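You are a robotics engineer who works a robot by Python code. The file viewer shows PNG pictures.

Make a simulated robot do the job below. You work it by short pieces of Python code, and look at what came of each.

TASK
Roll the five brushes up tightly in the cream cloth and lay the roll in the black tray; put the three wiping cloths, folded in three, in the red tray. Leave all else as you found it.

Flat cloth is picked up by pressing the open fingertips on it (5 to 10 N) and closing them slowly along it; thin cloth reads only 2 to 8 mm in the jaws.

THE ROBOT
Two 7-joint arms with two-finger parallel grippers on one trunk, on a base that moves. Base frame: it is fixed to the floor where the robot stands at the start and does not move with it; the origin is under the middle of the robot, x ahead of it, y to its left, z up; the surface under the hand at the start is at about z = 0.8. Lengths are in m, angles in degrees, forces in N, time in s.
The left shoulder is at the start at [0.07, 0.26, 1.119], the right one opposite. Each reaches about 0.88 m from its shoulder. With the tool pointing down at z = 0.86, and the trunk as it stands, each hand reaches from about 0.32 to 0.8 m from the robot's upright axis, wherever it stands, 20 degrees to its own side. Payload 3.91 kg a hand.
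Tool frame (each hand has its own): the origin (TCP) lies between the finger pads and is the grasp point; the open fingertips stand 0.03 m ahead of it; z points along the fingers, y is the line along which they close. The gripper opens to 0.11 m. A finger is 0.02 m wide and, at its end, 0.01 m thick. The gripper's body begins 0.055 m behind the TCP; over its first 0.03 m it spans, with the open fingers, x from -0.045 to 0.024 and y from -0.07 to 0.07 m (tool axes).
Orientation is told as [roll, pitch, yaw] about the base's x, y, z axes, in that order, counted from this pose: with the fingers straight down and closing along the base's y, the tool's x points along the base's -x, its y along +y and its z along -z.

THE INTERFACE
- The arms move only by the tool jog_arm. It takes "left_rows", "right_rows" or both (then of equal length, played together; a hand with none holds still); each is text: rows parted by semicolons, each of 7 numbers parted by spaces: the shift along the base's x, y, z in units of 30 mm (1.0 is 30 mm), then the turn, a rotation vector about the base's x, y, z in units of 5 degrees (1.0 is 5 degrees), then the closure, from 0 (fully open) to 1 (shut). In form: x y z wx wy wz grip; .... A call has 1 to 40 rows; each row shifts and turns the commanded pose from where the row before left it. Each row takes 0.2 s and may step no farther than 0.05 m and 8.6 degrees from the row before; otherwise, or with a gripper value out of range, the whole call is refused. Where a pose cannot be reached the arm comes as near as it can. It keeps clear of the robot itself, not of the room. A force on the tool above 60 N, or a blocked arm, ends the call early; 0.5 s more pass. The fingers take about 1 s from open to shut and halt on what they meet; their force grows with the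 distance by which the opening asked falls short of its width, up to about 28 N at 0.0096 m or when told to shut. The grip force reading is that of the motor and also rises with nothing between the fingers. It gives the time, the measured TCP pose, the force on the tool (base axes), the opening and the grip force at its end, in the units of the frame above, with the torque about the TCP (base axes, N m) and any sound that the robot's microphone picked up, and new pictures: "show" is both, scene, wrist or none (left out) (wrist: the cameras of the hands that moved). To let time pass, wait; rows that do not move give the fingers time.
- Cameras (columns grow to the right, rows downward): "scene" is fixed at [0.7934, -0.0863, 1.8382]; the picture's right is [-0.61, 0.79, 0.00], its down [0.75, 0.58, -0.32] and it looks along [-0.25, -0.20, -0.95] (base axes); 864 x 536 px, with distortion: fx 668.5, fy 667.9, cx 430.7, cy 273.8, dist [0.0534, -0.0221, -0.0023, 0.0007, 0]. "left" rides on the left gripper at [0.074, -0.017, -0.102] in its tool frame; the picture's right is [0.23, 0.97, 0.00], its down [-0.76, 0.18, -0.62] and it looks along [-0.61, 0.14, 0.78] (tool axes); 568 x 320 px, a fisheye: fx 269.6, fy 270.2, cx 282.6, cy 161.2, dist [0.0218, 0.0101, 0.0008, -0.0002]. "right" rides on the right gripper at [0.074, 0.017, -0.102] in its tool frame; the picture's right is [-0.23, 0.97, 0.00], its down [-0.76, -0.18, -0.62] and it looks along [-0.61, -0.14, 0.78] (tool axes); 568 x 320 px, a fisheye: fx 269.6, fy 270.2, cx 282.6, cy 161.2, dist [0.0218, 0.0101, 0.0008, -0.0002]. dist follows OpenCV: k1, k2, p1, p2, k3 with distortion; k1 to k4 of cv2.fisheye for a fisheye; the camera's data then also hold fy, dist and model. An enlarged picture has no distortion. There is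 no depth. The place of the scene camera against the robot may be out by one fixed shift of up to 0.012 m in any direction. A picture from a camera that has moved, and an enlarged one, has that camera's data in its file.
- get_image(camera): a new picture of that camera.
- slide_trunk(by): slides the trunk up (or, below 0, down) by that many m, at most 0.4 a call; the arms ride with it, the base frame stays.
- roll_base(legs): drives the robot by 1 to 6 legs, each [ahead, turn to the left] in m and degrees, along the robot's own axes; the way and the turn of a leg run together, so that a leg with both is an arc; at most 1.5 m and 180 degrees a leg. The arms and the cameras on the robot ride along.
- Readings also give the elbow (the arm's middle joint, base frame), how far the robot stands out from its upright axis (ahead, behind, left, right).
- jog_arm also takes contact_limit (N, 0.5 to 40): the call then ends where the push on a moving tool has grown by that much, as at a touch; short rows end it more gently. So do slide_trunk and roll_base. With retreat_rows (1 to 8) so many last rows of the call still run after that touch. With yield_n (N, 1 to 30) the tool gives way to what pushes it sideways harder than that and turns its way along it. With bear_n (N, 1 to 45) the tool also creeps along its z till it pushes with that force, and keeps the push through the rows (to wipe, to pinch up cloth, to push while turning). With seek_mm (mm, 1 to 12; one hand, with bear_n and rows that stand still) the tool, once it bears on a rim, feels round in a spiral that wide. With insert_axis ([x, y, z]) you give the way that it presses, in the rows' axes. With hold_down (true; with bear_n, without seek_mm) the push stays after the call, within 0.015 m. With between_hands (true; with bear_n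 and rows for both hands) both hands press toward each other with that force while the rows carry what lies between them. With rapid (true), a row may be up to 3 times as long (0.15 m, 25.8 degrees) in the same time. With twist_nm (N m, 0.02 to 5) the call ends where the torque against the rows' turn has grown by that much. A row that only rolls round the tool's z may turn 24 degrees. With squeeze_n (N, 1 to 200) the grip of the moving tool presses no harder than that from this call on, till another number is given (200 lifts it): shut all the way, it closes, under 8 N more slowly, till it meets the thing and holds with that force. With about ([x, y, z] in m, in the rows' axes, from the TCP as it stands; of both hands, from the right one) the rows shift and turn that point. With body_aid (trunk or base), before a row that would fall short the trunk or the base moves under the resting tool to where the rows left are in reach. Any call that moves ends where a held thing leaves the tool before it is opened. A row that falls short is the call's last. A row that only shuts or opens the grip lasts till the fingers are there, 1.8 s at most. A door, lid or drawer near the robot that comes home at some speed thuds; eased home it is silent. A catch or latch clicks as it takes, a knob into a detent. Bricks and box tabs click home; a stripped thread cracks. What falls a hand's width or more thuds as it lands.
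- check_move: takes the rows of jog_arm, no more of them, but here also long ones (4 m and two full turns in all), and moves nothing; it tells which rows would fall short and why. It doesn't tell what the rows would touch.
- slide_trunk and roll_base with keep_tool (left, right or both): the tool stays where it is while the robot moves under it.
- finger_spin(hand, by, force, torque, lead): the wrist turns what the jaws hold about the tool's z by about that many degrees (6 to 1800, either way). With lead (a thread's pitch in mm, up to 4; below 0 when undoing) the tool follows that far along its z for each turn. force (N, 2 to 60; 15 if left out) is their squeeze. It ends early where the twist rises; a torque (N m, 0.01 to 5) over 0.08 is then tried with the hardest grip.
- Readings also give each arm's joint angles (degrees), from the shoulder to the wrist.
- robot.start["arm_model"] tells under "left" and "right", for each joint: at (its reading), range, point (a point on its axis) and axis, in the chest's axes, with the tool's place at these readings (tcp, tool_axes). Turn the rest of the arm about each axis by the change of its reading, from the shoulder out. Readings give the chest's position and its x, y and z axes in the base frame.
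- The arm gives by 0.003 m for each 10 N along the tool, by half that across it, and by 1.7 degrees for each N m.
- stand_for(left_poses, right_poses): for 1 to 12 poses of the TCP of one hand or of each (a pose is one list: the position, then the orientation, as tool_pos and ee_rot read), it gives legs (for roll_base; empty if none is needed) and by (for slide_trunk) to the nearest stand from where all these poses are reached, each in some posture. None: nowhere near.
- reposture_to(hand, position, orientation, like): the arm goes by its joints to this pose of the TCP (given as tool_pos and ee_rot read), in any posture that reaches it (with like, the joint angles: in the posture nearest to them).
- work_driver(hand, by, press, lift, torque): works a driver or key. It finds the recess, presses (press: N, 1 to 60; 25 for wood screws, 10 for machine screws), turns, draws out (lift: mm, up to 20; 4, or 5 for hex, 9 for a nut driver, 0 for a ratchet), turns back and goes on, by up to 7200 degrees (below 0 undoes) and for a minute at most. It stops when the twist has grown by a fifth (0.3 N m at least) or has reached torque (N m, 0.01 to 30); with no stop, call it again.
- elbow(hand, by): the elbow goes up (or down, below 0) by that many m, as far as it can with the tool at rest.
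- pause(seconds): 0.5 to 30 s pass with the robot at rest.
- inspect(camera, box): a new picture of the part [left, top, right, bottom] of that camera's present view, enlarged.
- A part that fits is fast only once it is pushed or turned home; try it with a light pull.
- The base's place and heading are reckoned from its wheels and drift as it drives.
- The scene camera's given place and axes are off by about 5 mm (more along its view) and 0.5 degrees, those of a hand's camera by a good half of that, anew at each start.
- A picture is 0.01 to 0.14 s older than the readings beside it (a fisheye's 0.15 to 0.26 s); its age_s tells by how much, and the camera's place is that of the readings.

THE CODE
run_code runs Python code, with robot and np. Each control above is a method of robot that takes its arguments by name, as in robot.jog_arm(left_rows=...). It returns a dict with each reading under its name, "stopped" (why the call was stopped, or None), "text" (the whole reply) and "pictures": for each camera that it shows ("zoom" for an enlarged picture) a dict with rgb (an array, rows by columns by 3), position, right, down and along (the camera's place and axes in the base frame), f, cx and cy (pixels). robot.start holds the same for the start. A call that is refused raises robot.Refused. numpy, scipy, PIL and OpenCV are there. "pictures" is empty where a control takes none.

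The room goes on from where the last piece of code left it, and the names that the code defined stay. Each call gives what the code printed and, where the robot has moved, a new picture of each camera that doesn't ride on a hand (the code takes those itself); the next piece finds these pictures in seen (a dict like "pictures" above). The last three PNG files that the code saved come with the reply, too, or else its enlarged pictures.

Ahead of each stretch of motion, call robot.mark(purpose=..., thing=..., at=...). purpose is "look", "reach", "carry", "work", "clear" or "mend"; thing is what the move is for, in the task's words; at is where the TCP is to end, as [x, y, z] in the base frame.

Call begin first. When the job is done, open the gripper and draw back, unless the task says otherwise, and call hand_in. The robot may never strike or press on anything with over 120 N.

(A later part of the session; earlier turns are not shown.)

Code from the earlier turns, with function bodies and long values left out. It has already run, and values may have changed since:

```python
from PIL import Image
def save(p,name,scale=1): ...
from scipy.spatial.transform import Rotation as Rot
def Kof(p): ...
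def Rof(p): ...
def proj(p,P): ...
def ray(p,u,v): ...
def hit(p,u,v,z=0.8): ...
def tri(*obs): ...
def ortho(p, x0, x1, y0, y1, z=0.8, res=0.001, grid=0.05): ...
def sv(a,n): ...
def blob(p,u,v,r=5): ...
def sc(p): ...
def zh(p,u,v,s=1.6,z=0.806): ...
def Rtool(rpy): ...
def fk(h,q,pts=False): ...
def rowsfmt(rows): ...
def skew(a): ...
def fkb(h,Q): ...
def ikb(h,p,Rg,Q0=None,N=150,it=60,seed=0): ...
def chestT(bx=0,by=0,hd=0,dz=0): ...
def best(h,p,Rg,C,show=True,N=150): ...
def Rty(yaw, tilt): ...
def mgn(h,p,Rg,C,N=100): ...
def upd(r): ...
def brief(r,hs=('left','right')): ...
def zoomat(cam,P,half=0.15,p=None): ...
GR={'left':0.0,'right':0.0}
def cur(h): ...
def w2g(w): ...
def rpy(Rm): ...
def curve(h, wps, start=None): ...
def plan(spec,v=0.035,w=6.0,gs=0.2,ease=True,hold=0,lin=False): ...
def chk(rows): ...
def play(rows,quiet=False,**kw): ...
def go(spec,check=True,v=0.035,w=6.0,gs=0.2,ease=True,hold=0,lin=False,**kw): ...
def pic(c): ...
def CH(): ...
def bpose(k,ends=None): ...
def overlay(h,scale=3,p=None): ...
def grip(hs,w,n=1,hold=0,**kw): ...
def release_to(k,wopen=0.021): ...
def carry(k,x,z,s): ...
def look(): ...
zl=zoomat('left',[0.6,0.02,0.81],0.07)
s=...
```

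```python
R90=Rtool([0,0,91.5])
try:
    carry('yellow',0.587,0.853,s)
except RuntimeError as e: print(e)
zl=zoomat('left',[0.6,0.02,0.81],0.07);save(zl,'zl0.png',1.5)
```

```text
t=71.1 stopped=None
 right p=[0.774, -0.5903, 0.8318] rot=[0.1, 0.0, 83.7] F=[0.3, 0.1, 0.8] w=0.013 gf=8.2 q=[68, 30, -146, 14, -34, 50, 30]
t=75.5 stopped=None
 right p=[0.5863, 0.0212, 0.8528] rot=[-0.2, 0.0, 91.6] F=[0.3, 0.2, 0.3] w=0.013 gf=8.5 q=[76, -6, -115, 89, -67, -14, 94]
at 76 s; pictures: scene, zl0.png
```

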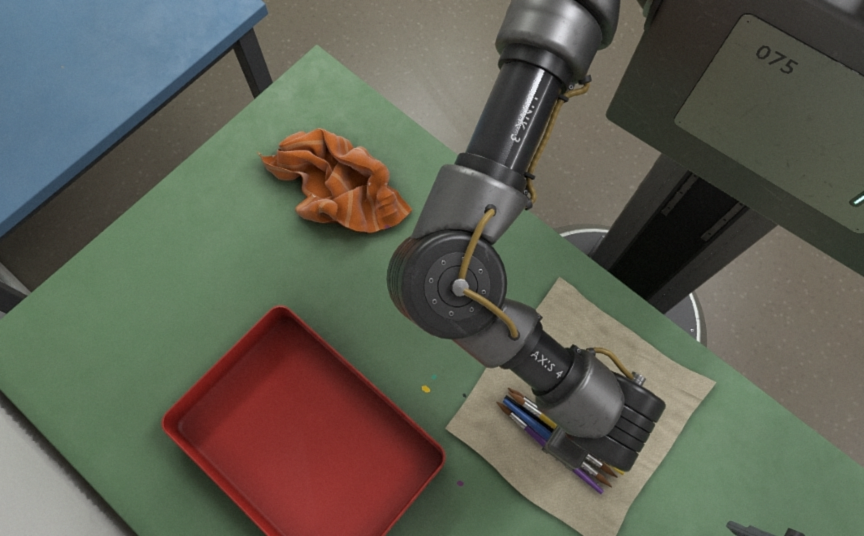

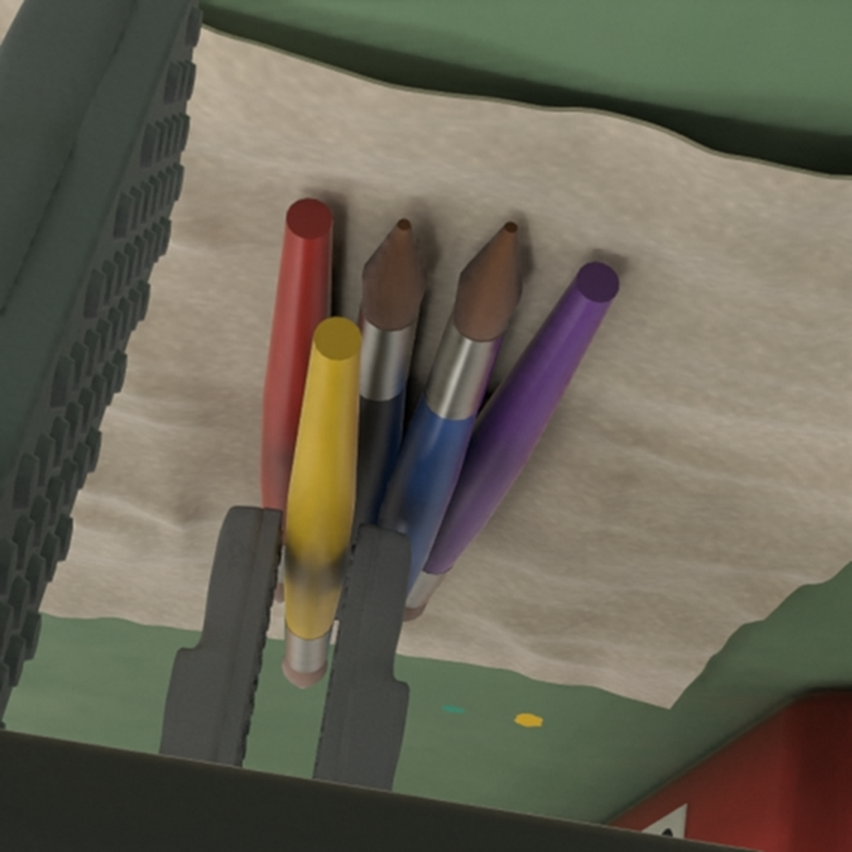

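```python
p,_=cur('right')
robot.mark(purpose='clear',thing='yellow brush',at=list(p+[0,0,0.03]))
grip('right',0.018,quiet=True)
robot.mark(purpose='reach',thing='cream cloth',at=[0.679,-0.052,0.832])
RL=lambda t=0:Rty(-90,t); RR=lambda t=0:Rty(90,t)
go({'right':[(p+[0.003,0,0.022],),([0.65,-0.035,0.88],RR(),0.031),([0.679,-0.052,0.85],)]})
zl=zoomat('left',[0.62,0.02,0.81],0.08);save(zl,'zl.png',1.5)
sv(overlay('right',2),'ov.png')
sv(ortho(pic('right'),0.55,0.75,-0.15,0.1,z=0.803,res=0.00025,grid=0.02),'or.png')
```

```text
t=77.8 stopped=None
 right p=[0.6789, -0.0522, 0.8502] rot=[0.0, 0.0, 90.0] F=[0.1, 0.0, 0.0] w=0.031 gf=0.1 q=[78, 3, -116, 80, -62, -7, 78]
at 78 s; pictures: scene, zl.png, ov.png, or.png
```

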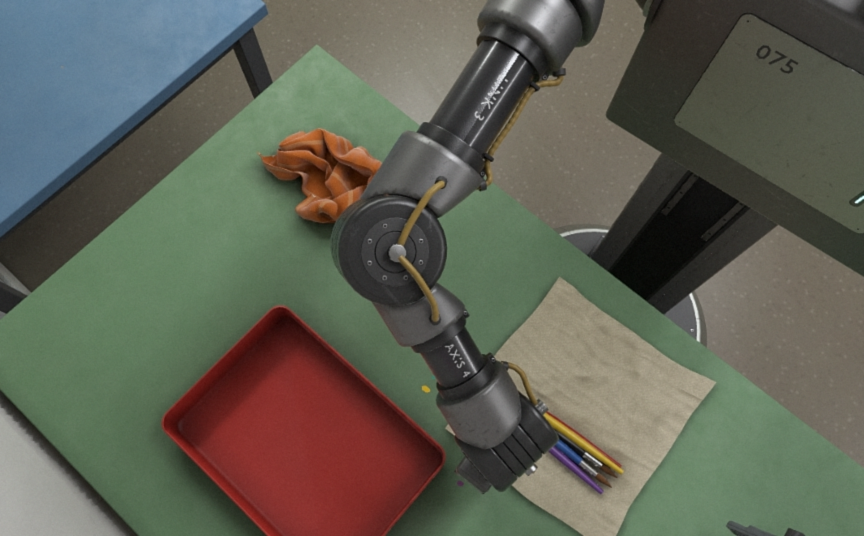

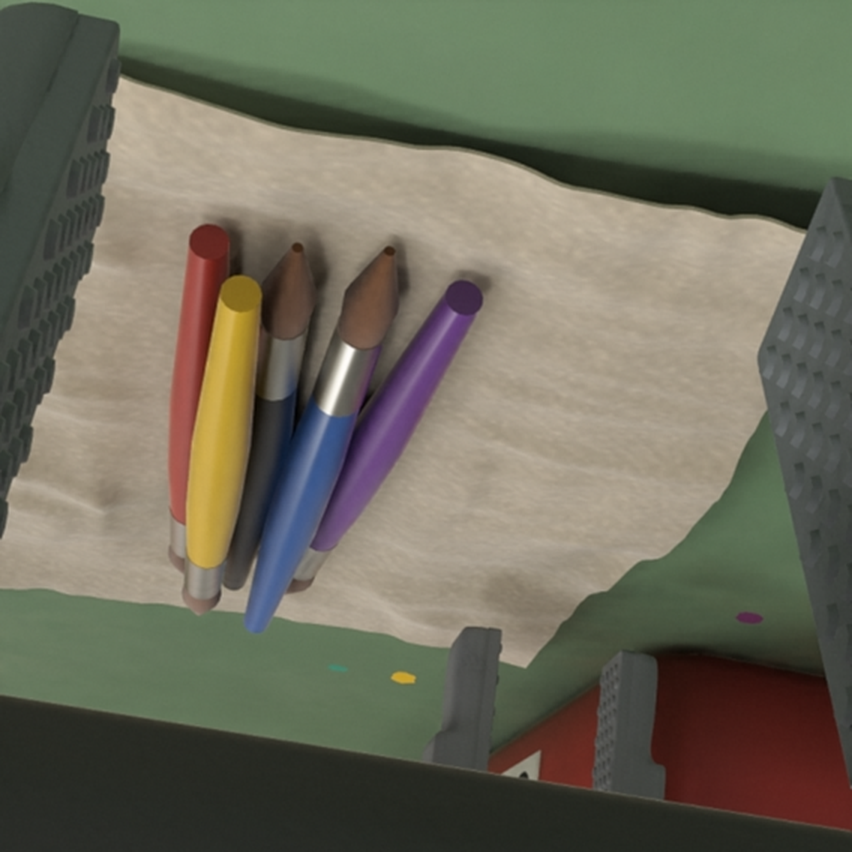

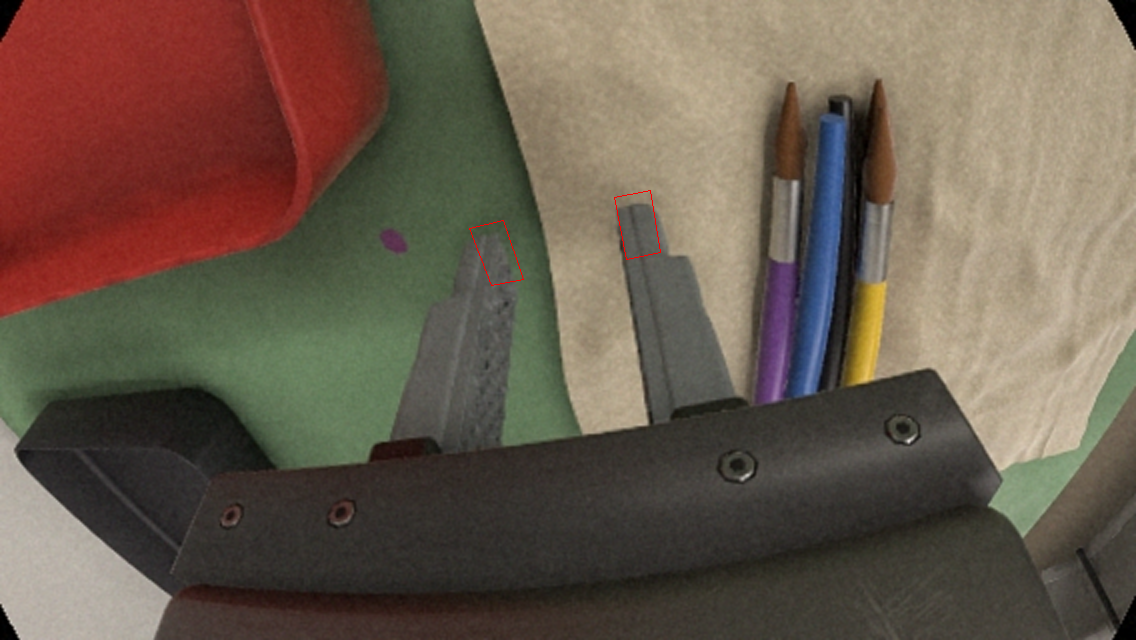

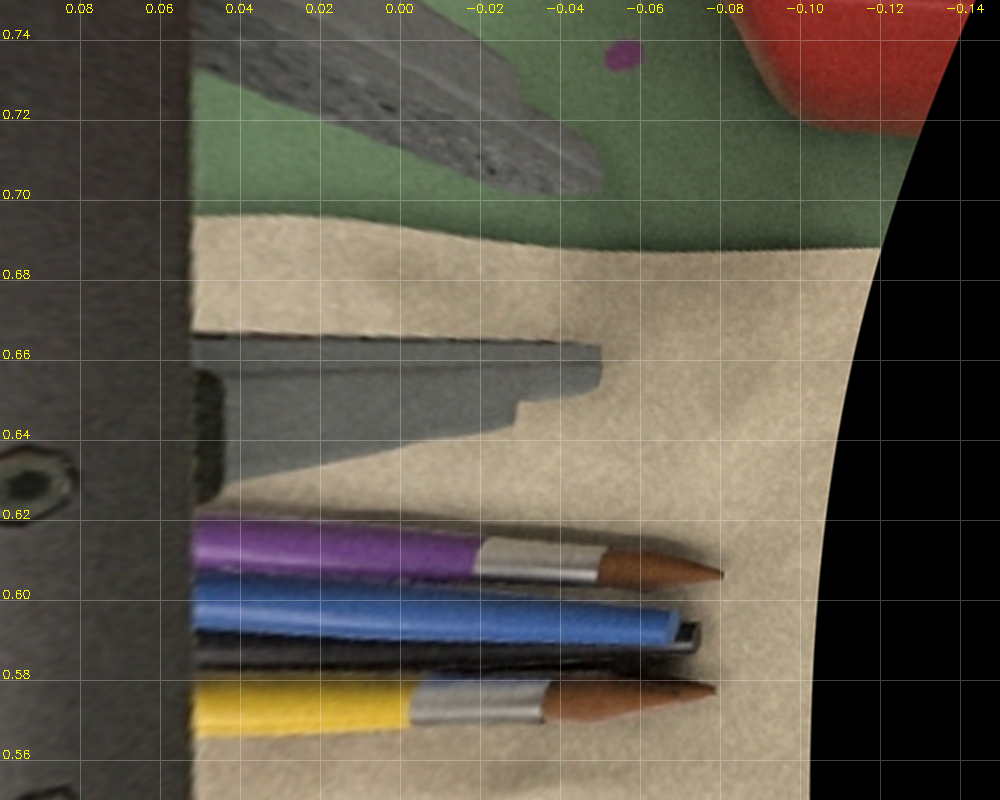

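```python
robot.mark(purpose='reach',thing='cream cloth',at=[0.681,0.083,0.832])
go({'left':[([0.665,0.12,0.875],Rot.from_euler('x',-8,degrees=True).as_matrix()@RL(),0.031),([0.681,0.083,0.85],RL()),([0.681,0.083,0.834],)],
    'right':[(None,),(None,),([0.679,-0.052,0.834],)]})
sv(overlay('right',2),'ov.png');sv(overlay('left',2),'ovl.png')
```

```text
t=80.1 stopped=None
 left p=[0.6816, 0.0835, 0.8337] rot=[-0.4, 0.1, -90.0] F=[-0.1, 0.0, -0.1] w=0.031 gf=0.0 q=[76, 7, -115, 80, -62, -9, 74]
 right p=[0.679, -0.0519, 0.8338] rot=[0.0, 0.1, 90.0] F=[0.0, 0.0, 0.1] w=0.031 gf=0.0 q=[76, 2, -116, 78, -61, -8, 77]
at 80 s; pictures: scene, ov.png, ovl.png
```

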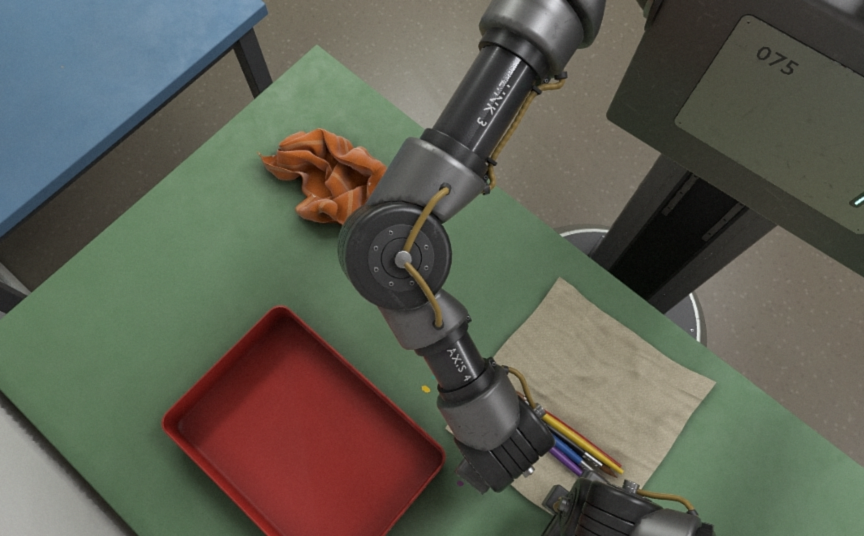

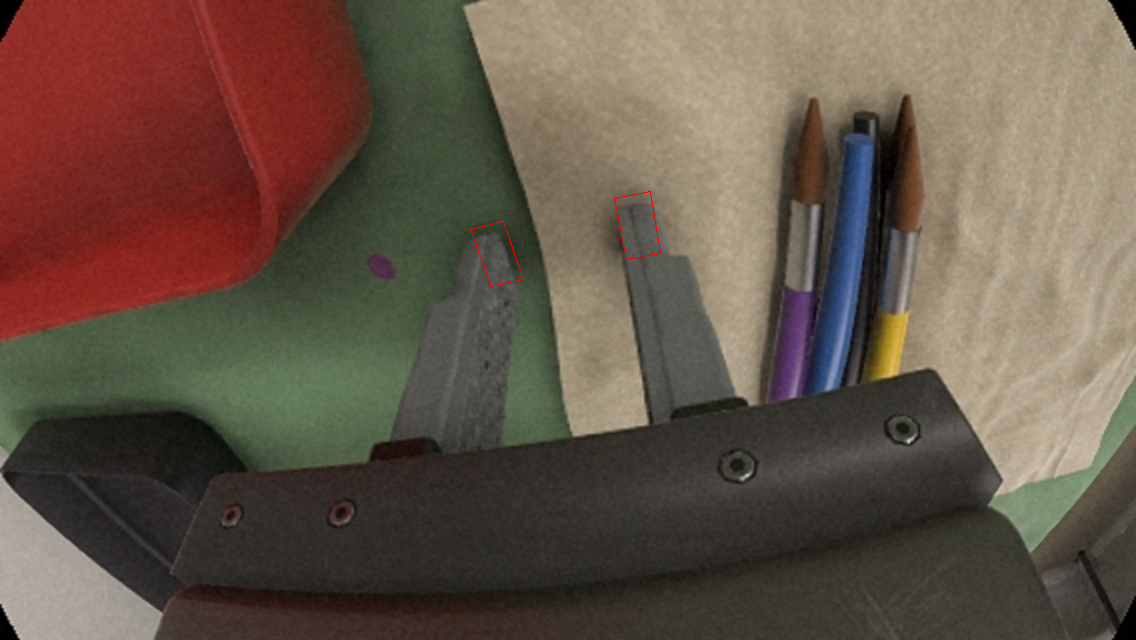

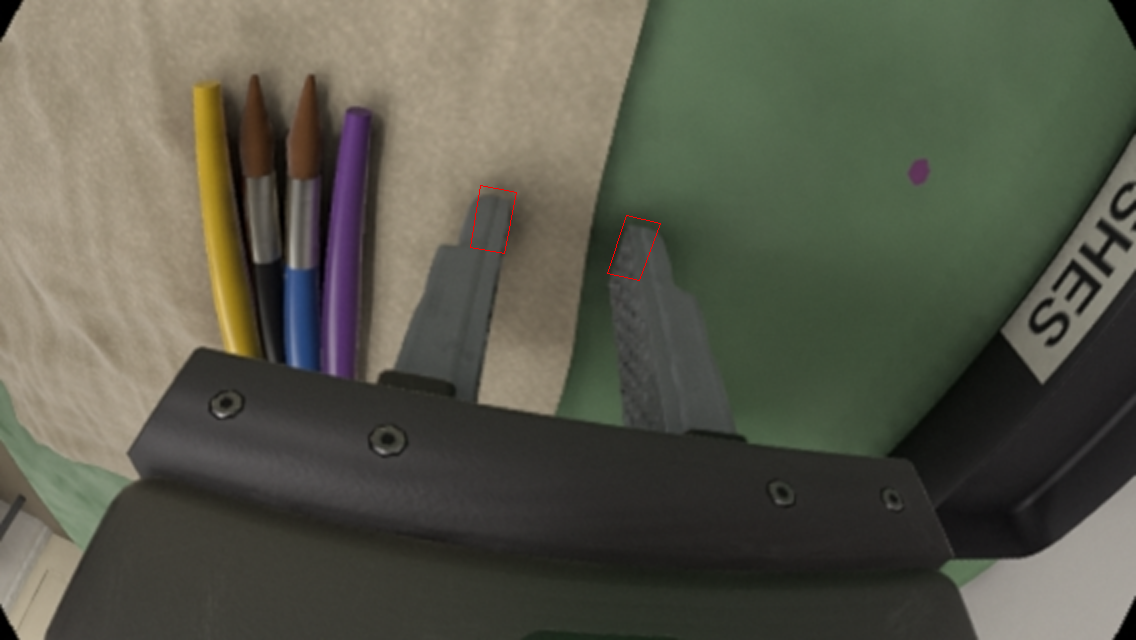

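```python
def pinch(hs,shift={},n=8,bear=6,pre=4,**kw):
    rows={}
    for h in hs:
        g0=GR[h];d=np.array(shift.get(h,[0,0,0]),float)/0.03/n
        rows[h]=[[0,0,0,0,0,0,g0]]*pre+[[*d,0,0,0,g0+(1-g0)*(i+1)/n] for i in range(n)]+[[0,0,0,0,0,0,1]]*2
    return play(rows,bear_n=bear,**kw)
robot.mark(purpose='work',thing='cream cloth',at=[0.668,-0.052,0.831])
r=pinch(['left','right'],{'left':[-0.011,0,0],'right':[-0.011,0,0]},squeeze_n=200)
def both(half=0.05,scale=1.3,P=None):
    ims=[]
    for h in('left','right'):
        p,Rm=cur(h);c=p+Rm[:,2]*0.025 if P is None else P[h]
        z=zoomat(h,c,half);ZZ[h]=z;ims.append(z['rgb'])
    a=np.hstack(ims);Image.fromarray(a).resize((int(a.shape[1]*scale),int(a.shape[0]*scale)),Image.LANCZOS).save('both.png')
ZZ={}
both()
```

```text
t=83.1 stopped=None
 left p=[0.6696, 0.0825, 0.831] rot=[-0.1, 0.1, -90.1] F=[0.9, 0.1, 5.4] w=0.0022 gf=8.4 q=[76, 8, -115, 83, -62, -11, 76]
 right p=[0.6682, -0.052, 0.8315] rot=[0.0, 0.0, 90.0] F=[1.2, 0.0, 4.9] w=0.0019 gf=12.4 q=[76, 3, -116, 80, -61, -9, 78]
at 83 s; pictures: scene, both.png
```

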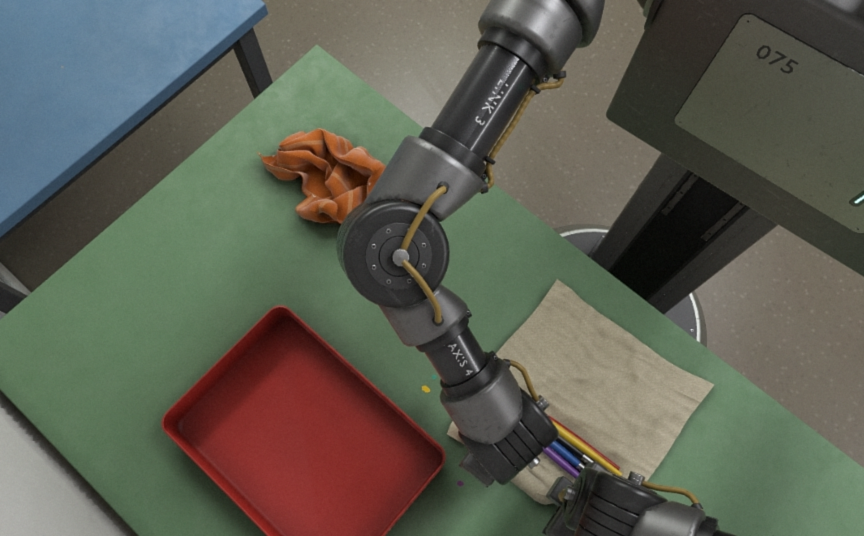

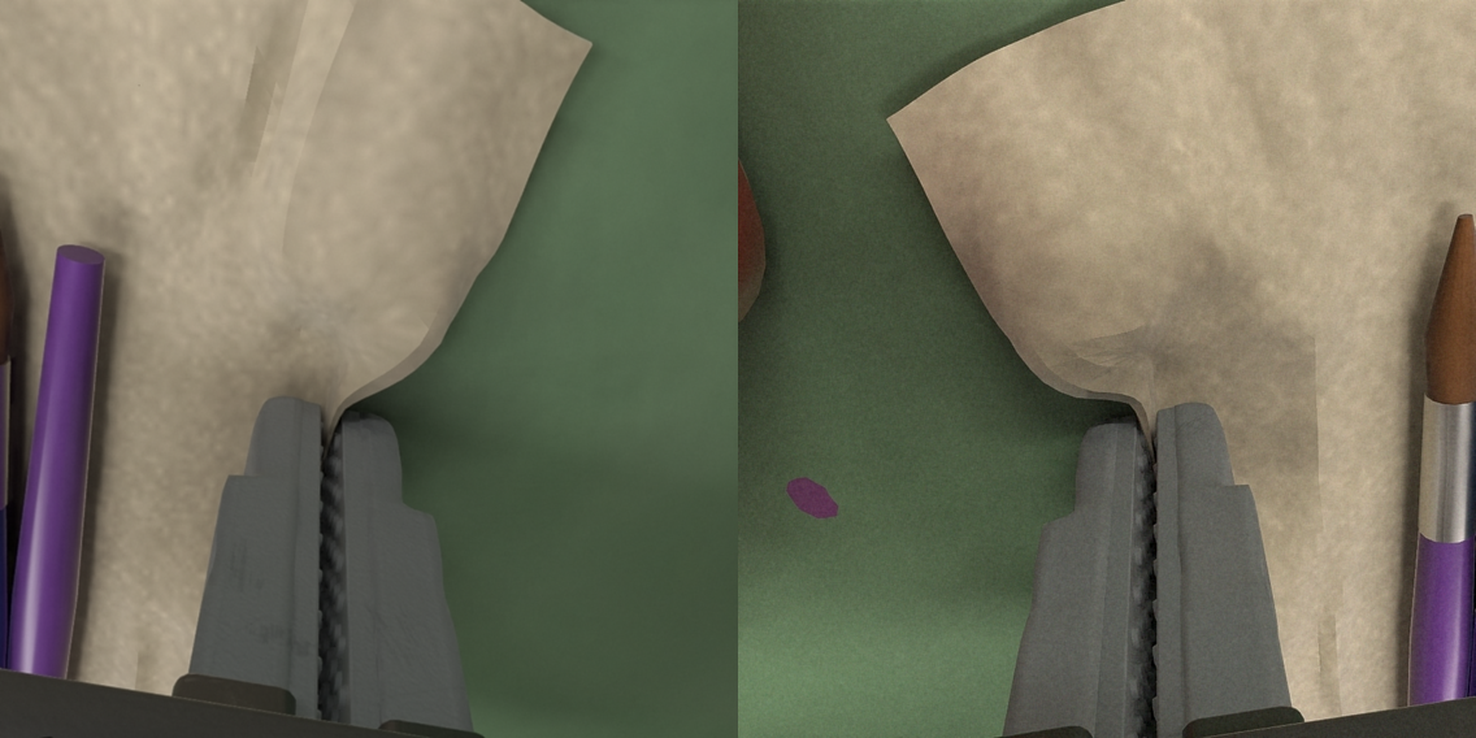

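```python
def tip2tcp(x,y,z,Rm,d=0.03): return np.array([x,y,z])-Rm[:,2]*d
YL,YR=0.0825,-0.052
def two(pts,d=0.03,dl=0.0):
    # pts: (x,z,tilt,width) of fingertip point
    return {'left':[(tip2tcp(q[0]+dl,YL,q[1],RL(q[2]),d),RL(q[2]),q[3] if len(q)>3 else None) for q in pts],
            'right':[(tip2tcp(q[0],YR,q[1],RR(q[2]),d),RR(q[2]),q[3] if len(q)>3 else None) for q in pts]}
robot.mark(purpose='work',thing='cream cloth',at=[0.59,-0.052,0.87])
go(two([(0.665,0.82,-5),(0.648,0.841,-18),(0.618,0.851,-32)]),v=0.012,w=5)
def wide(scale=1.5):
    a=np.vstack([pic('left')['rgb'],pic('right')['rgb']]);Image.fromarray(a).resize((int(a.shape[1]*scale),int(a.shape[0]*scale)),Image.LANCZOS).save('wide.png')
both(0.07);wide(2)
```

```text
t=85.0 stopped=stopped in row 8 (left hand): the arm was blocked (arm near the other arm); the commanded pose is now the measured one
 left p=[0.6302, 0.0836, 0.8692] rot=[21.5, -0.1, -89.9] F=[-0.1, -0.5, -0.1] w=0.0022 gf=8.2 q=[77, 7, -118, 108, -70, -43, 102]
 right p=[0.6303, -0.0521, 0.8698] rot=[-21.7, -0.1, 90.0] F=[0.4, 0.2, 0.1] w=0.0022 gf=12.3 q=[78, 2, -119, 105, -70, -40, 105]
at 86 s; pictures: scene, both.png, wide.png
```

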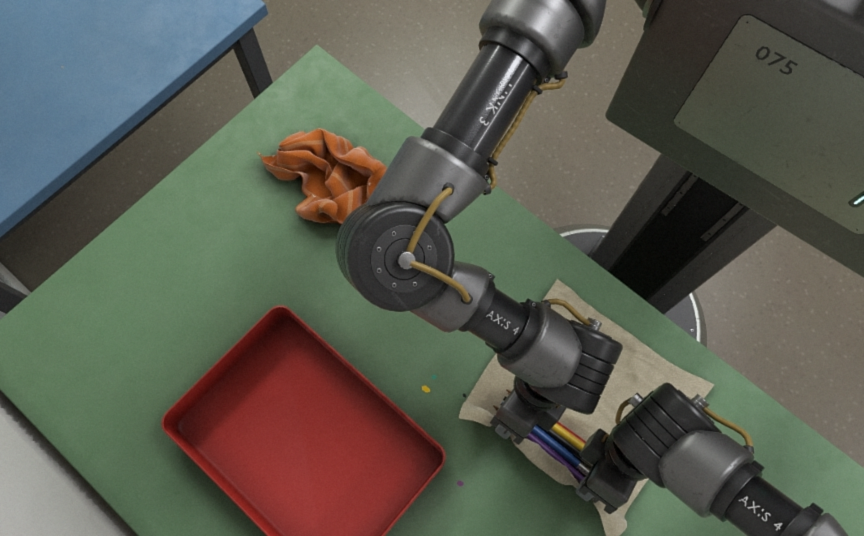

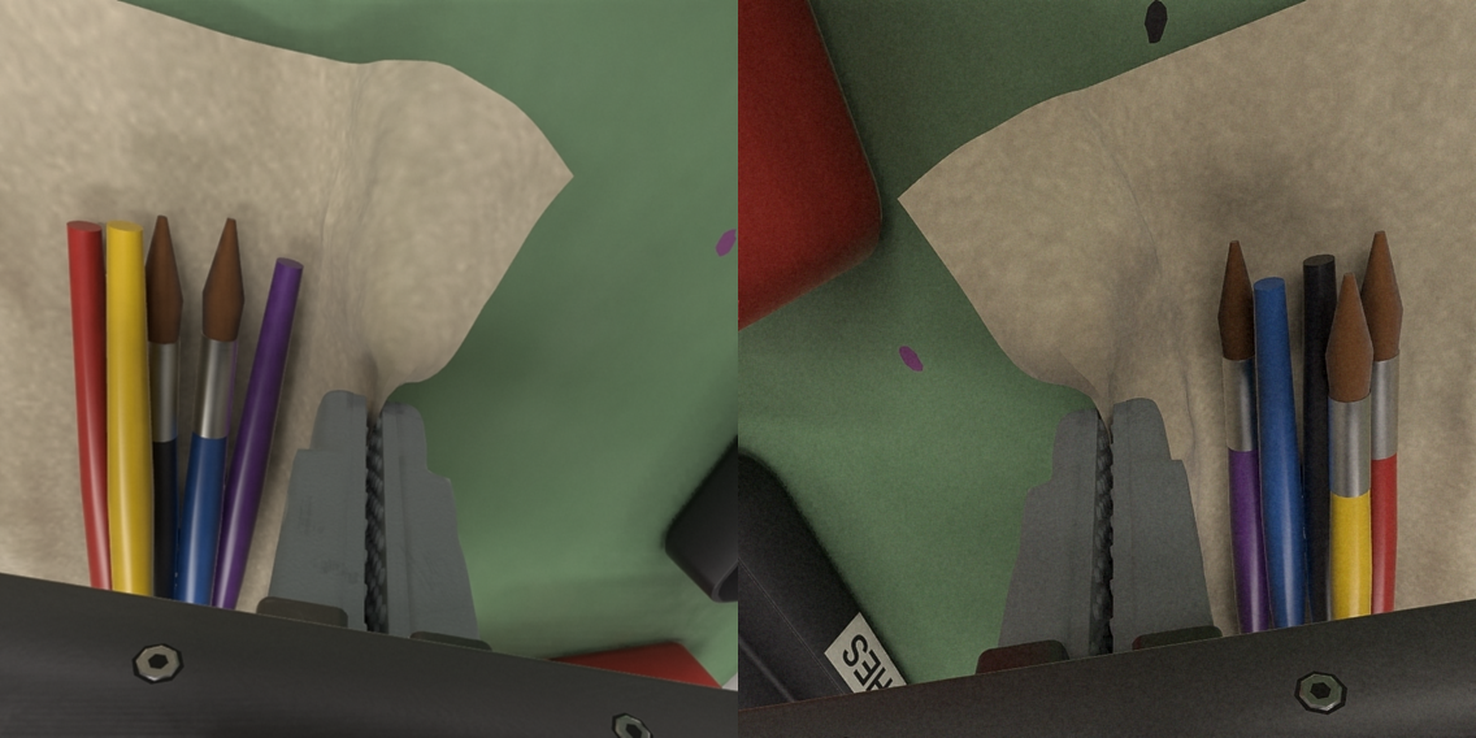

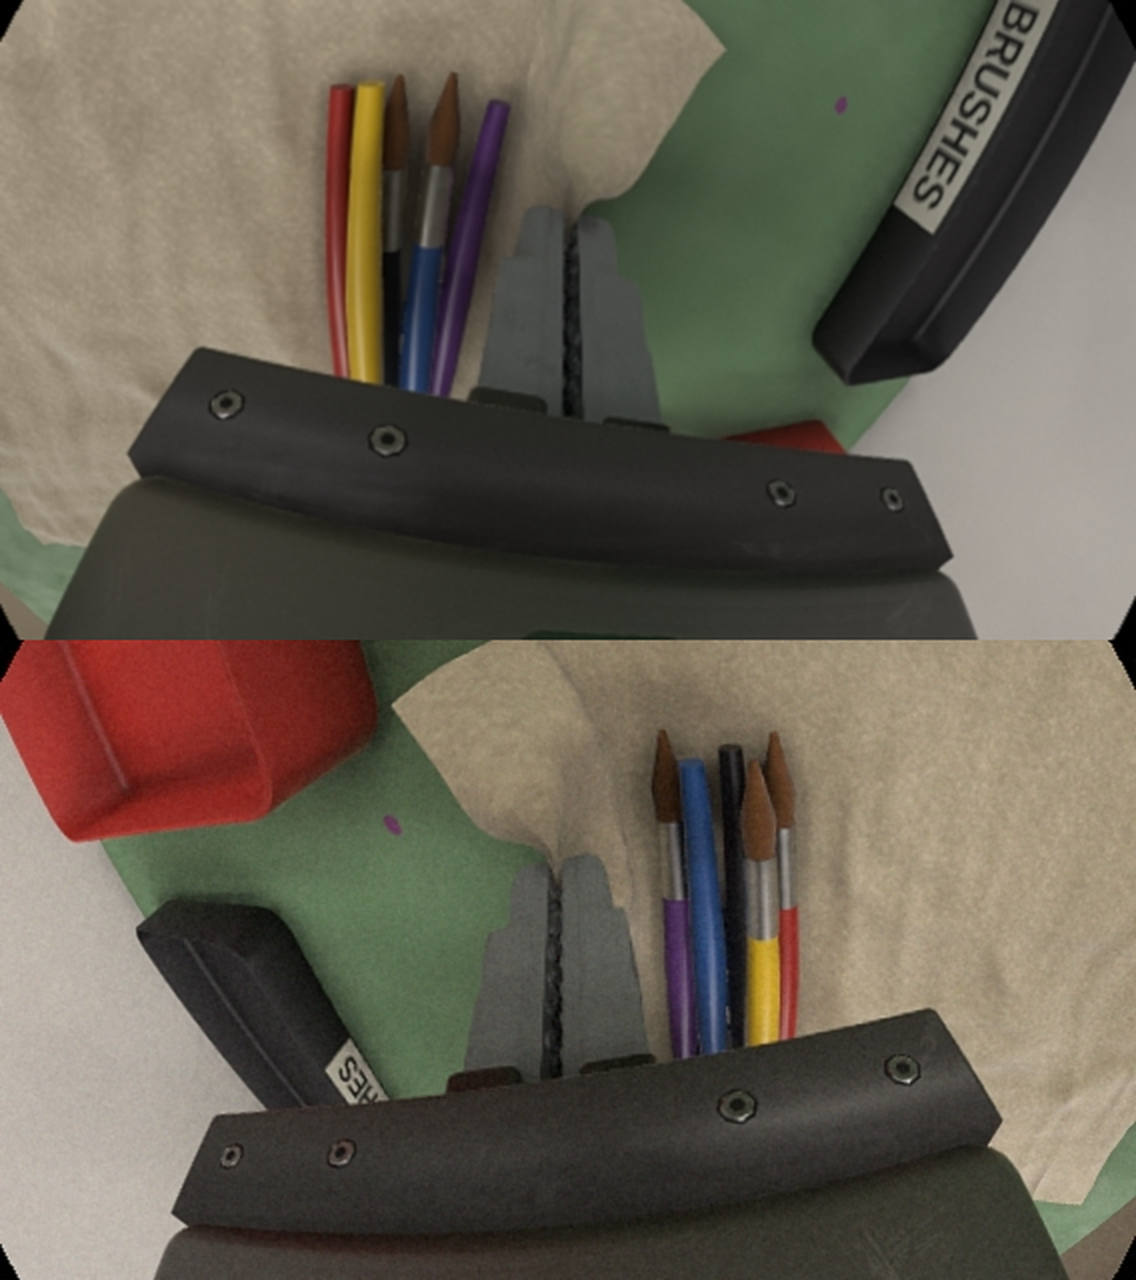

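```python
def Rx(a): return Rot.from_euler('x',a,degrees=True).as_matrix()
def Ry(a): return Rot.from_euler('y',a,degrees=True).as_matrix()
def Rz(a): return Rot.from_euler('z',a,degrees=True).as_matrix()
BETA=10
RL=lambda t=0,b=None:Ry(t)@Rx(-(BETA if b is None else b))@Rtool([0,0,-90]); RR=lambda t=0,b=None:Ry(t)@Rx(BETA if b is None else b)@Rtool([0,0,90])
def tip(h,d=0.03):
    p,Rm=cur(h);return p+Rm[:,2]*d
print(tip('left'),tip('right'))
go(two([(0.634,0.846,-24),(0.615,0.850,-32),(0.598,0.845,-38)]),v=0.012,w=4)
both(0.07);wide(2)
```

```text
[0.64119511 0.08357047 0.84128752] [ 0.6413924  -0.05205135  0.84192607]
t=87.9 stopped=None
 left p=[0.5791, 0.0876, 0.8692] rot=[38.3, -7.8, -96.3] F=[-0.3, -0.8, 0.1] w=0.0022 gf=7.8 q=[75, -4, -137, 120, -82, -71, 140]
 right p=[0.5785, -0.0573, 0.869] rot=[-38.5, -7.7, 96.4] F=[0.1, -0.1, 0.2] w=0.0022 gf=12.5 q=[75, -9, -135, 117, -84, -68, 141]
at 88 s; pictures: scene, both.png, wide.png
```

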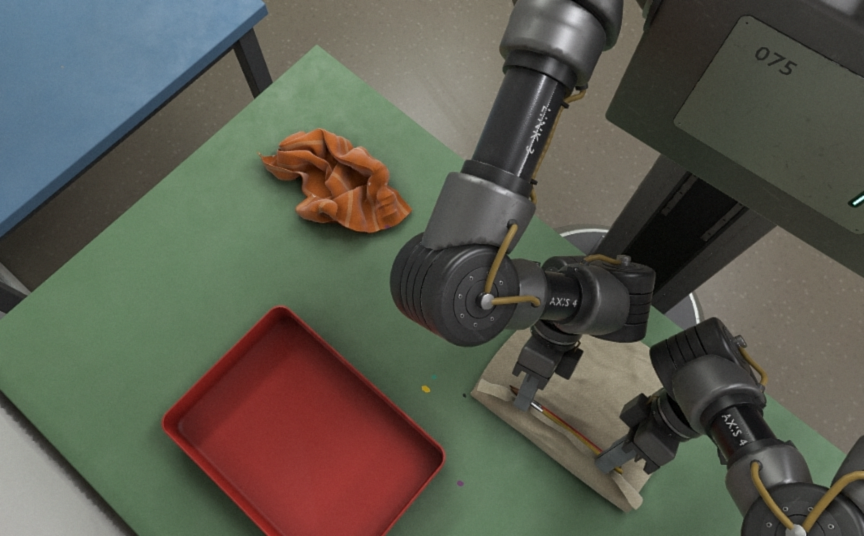

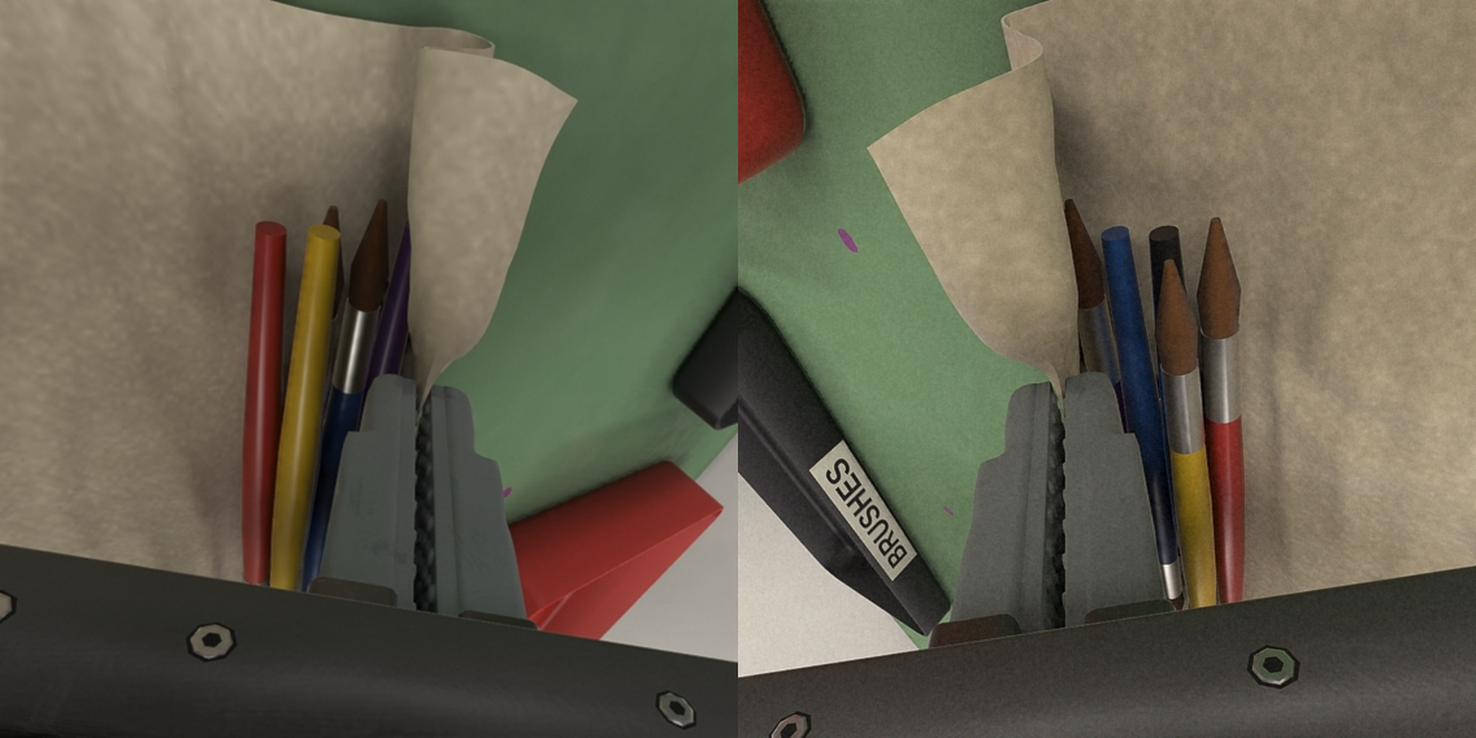

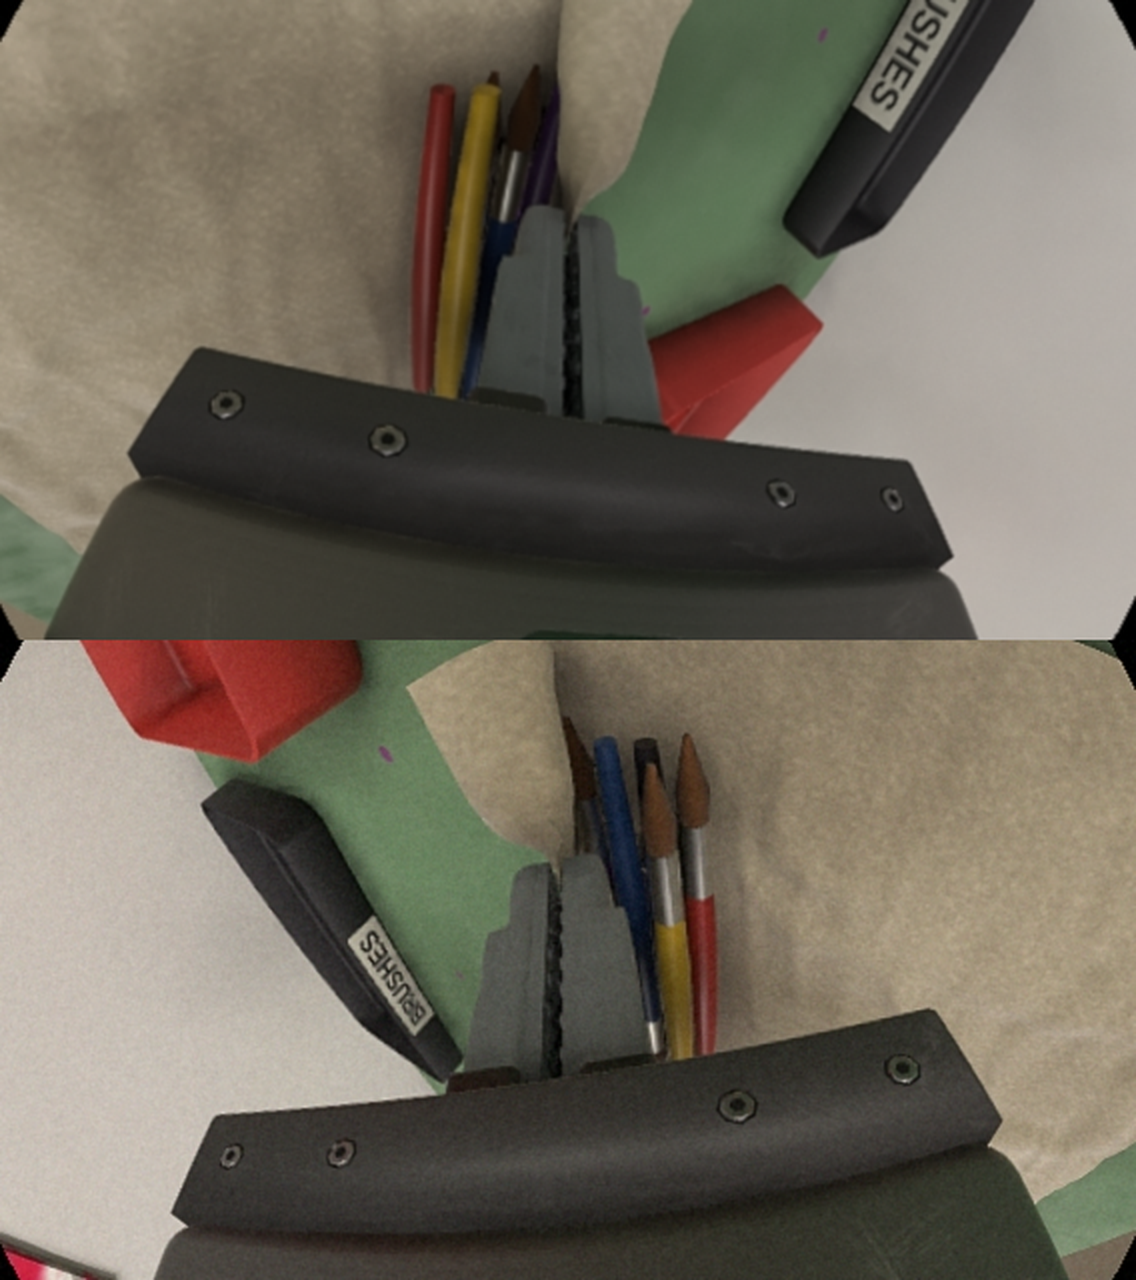

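```python
robot.mark(purpose='mend',thing='cream cloth',at=[0.675,-0.097,0.85])
wp=two([(0.62,0.850,-28),(0.648,0.838,-14),(0.666,0.812,0)])
go(wp,v=0.02,w=6)
grip(['left','right'],0.026,quiet=True)
go({'left':[(tip2tcp(0.669,0.087,0.83,RL(0)),),([0.675,0.125,0.855],RL(0,0))],'right':[(tip2tcp(0.669,-0.056,0.83,RR(0)),),([0.675,-0.095,0.855],RR(0,0))]},v=0.02)
sv(np.hstack([ortho(pic('left'),0.54,0.76,0.0,0.19,z=0.803,res=0.0003,grid=0.02),ortho(pic('right'),0.54,0.76,-0.16,0.03,z=0.803,res=0.0003,grid=0.02)]),'o.png');wide(1.5)
```

```text
t=90.0 stopped=None
 left p=[0.6663, 0.0874, 0.8421] rot=[0.1, -10.0, -89.8] F=[0.1, -0.3, 0.0] w=0.0022 gf=8.2 q=[79, 14, -120, 91, -47, -9, 75]
 right p=[0.6664, -0.057, 0.8416] rot=[0.0, -10.3, 89.7] F=[0.2, -0.2, 0.3] w=0.0019 gf=12.0 q=[79, 10, -120, 88, -48, -8, 77]
t=92.2 stopped=None
 left p=[0.6747, 0.1246, 0.8551] rot=[0.3, -0.1, -90.1] F=[0.0, -0.2, -0.1] w=0.026 gf=0.1 q=[83, 12, -124, 91, -55, -7, 79]
 right p=[0.6746, -0.0958, 0.8551] rot=[0.0, 0.3, 90.2] F=[0.2, 0.1, 0.2] w=0.026 gf=0.1 q=[83, 7, -124, 88, -56, -6, 81]
at 92 s; pictures: scene, o.png, wide.png
```

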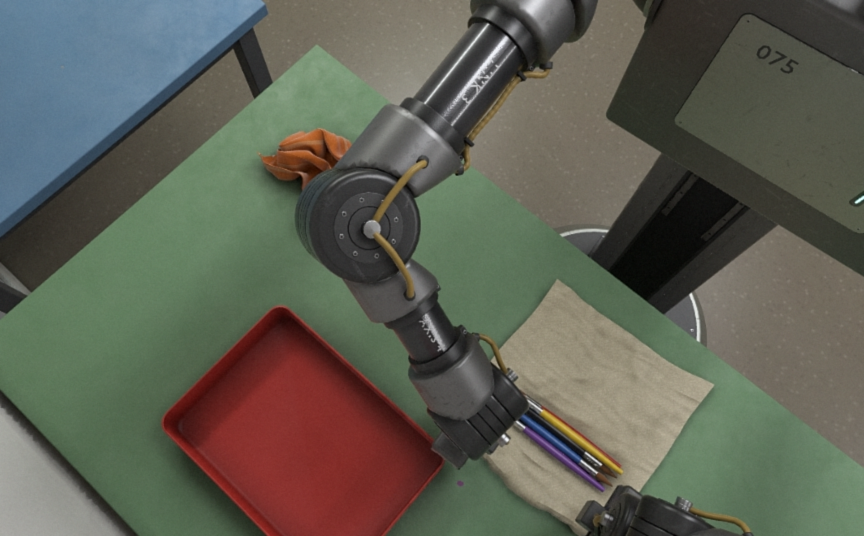

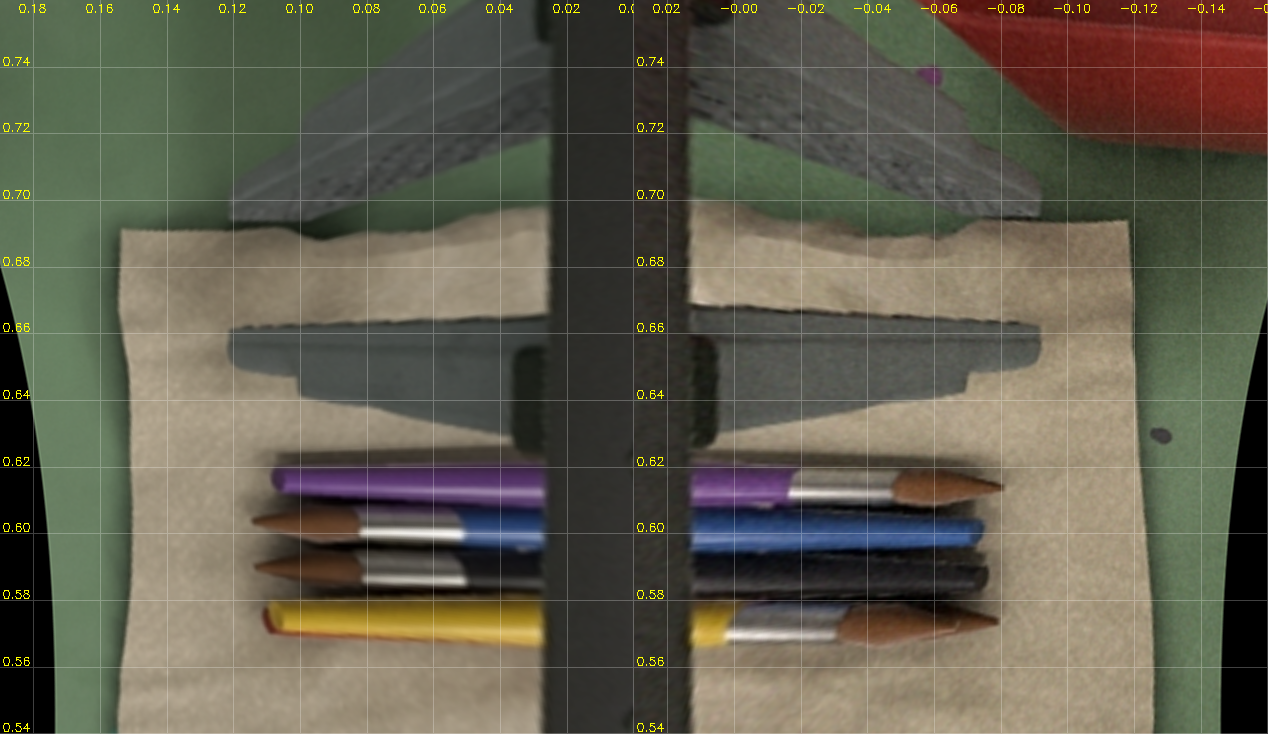

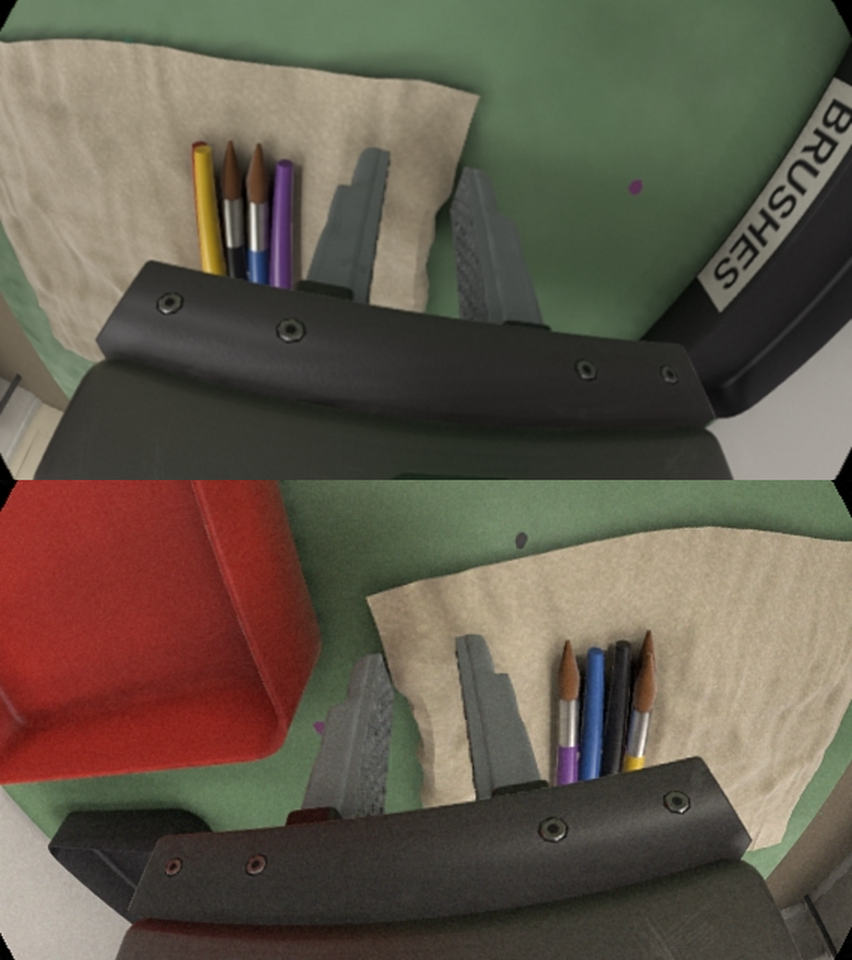

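```python
robot.mark(purpose='reach',thing='cream cloth',at=[0.685,-0.097,0.832])
r=go({'left':[([0.683,0.131,0.848],RL(0,0)),([0.683,0.132,0.834],)],'right':[([0.685,-0.097,0.848],RR(0,0)),([0.685,-0.097,0.834],)]},v=0.008,contact_limit=4)
if not r['stopped']:
    robot.mark(purpose='work',thing='cream cloth',at=[0.675,-0.097,0.831])
    r=pinch(['left','right'],{'left':[-0.011,0,0],'right':[-0.011,0,0]},n=7)
both()
```

```text
t=93.9 stopped=None
 left p=[0.683, 0.132, 0.8335] rot=[0.0, 0.3, -90.2] F=[-0.1, -0.1, -0.1] w=0.026 gf=0.0 q=[81, 11, -125, 86, -53, -6, 75]
 right p=[0.6849, -0.0961, 0.8332] rot=[0.1, 0.2, 89.7] F=[0.2, 0.0, 0.3] w=0.026 gf=0.2 q=[80, 6, -124, 82, -54, -5, 78]
t=96.8 stopped=None
 left p=[0.6723, 0.1313, 0.831] rot=[-0.1, 0.0, -90.1] F=[1.2, -0.1, 6.7] w=0.0019 gf=19.8 q=[80, 12, -124, 88, -53, -8, 76]
 right p=[0.6743, -0.0961, 0.8315] rot=[-0.2, 0.1, 89.8] F=[1.6, -0.4, 6.9] w=0.0019 gf=19.4 q=[80, 7, -124, 84, -54, -7, 79]
at 97 s; pictures: scene, both.png
```

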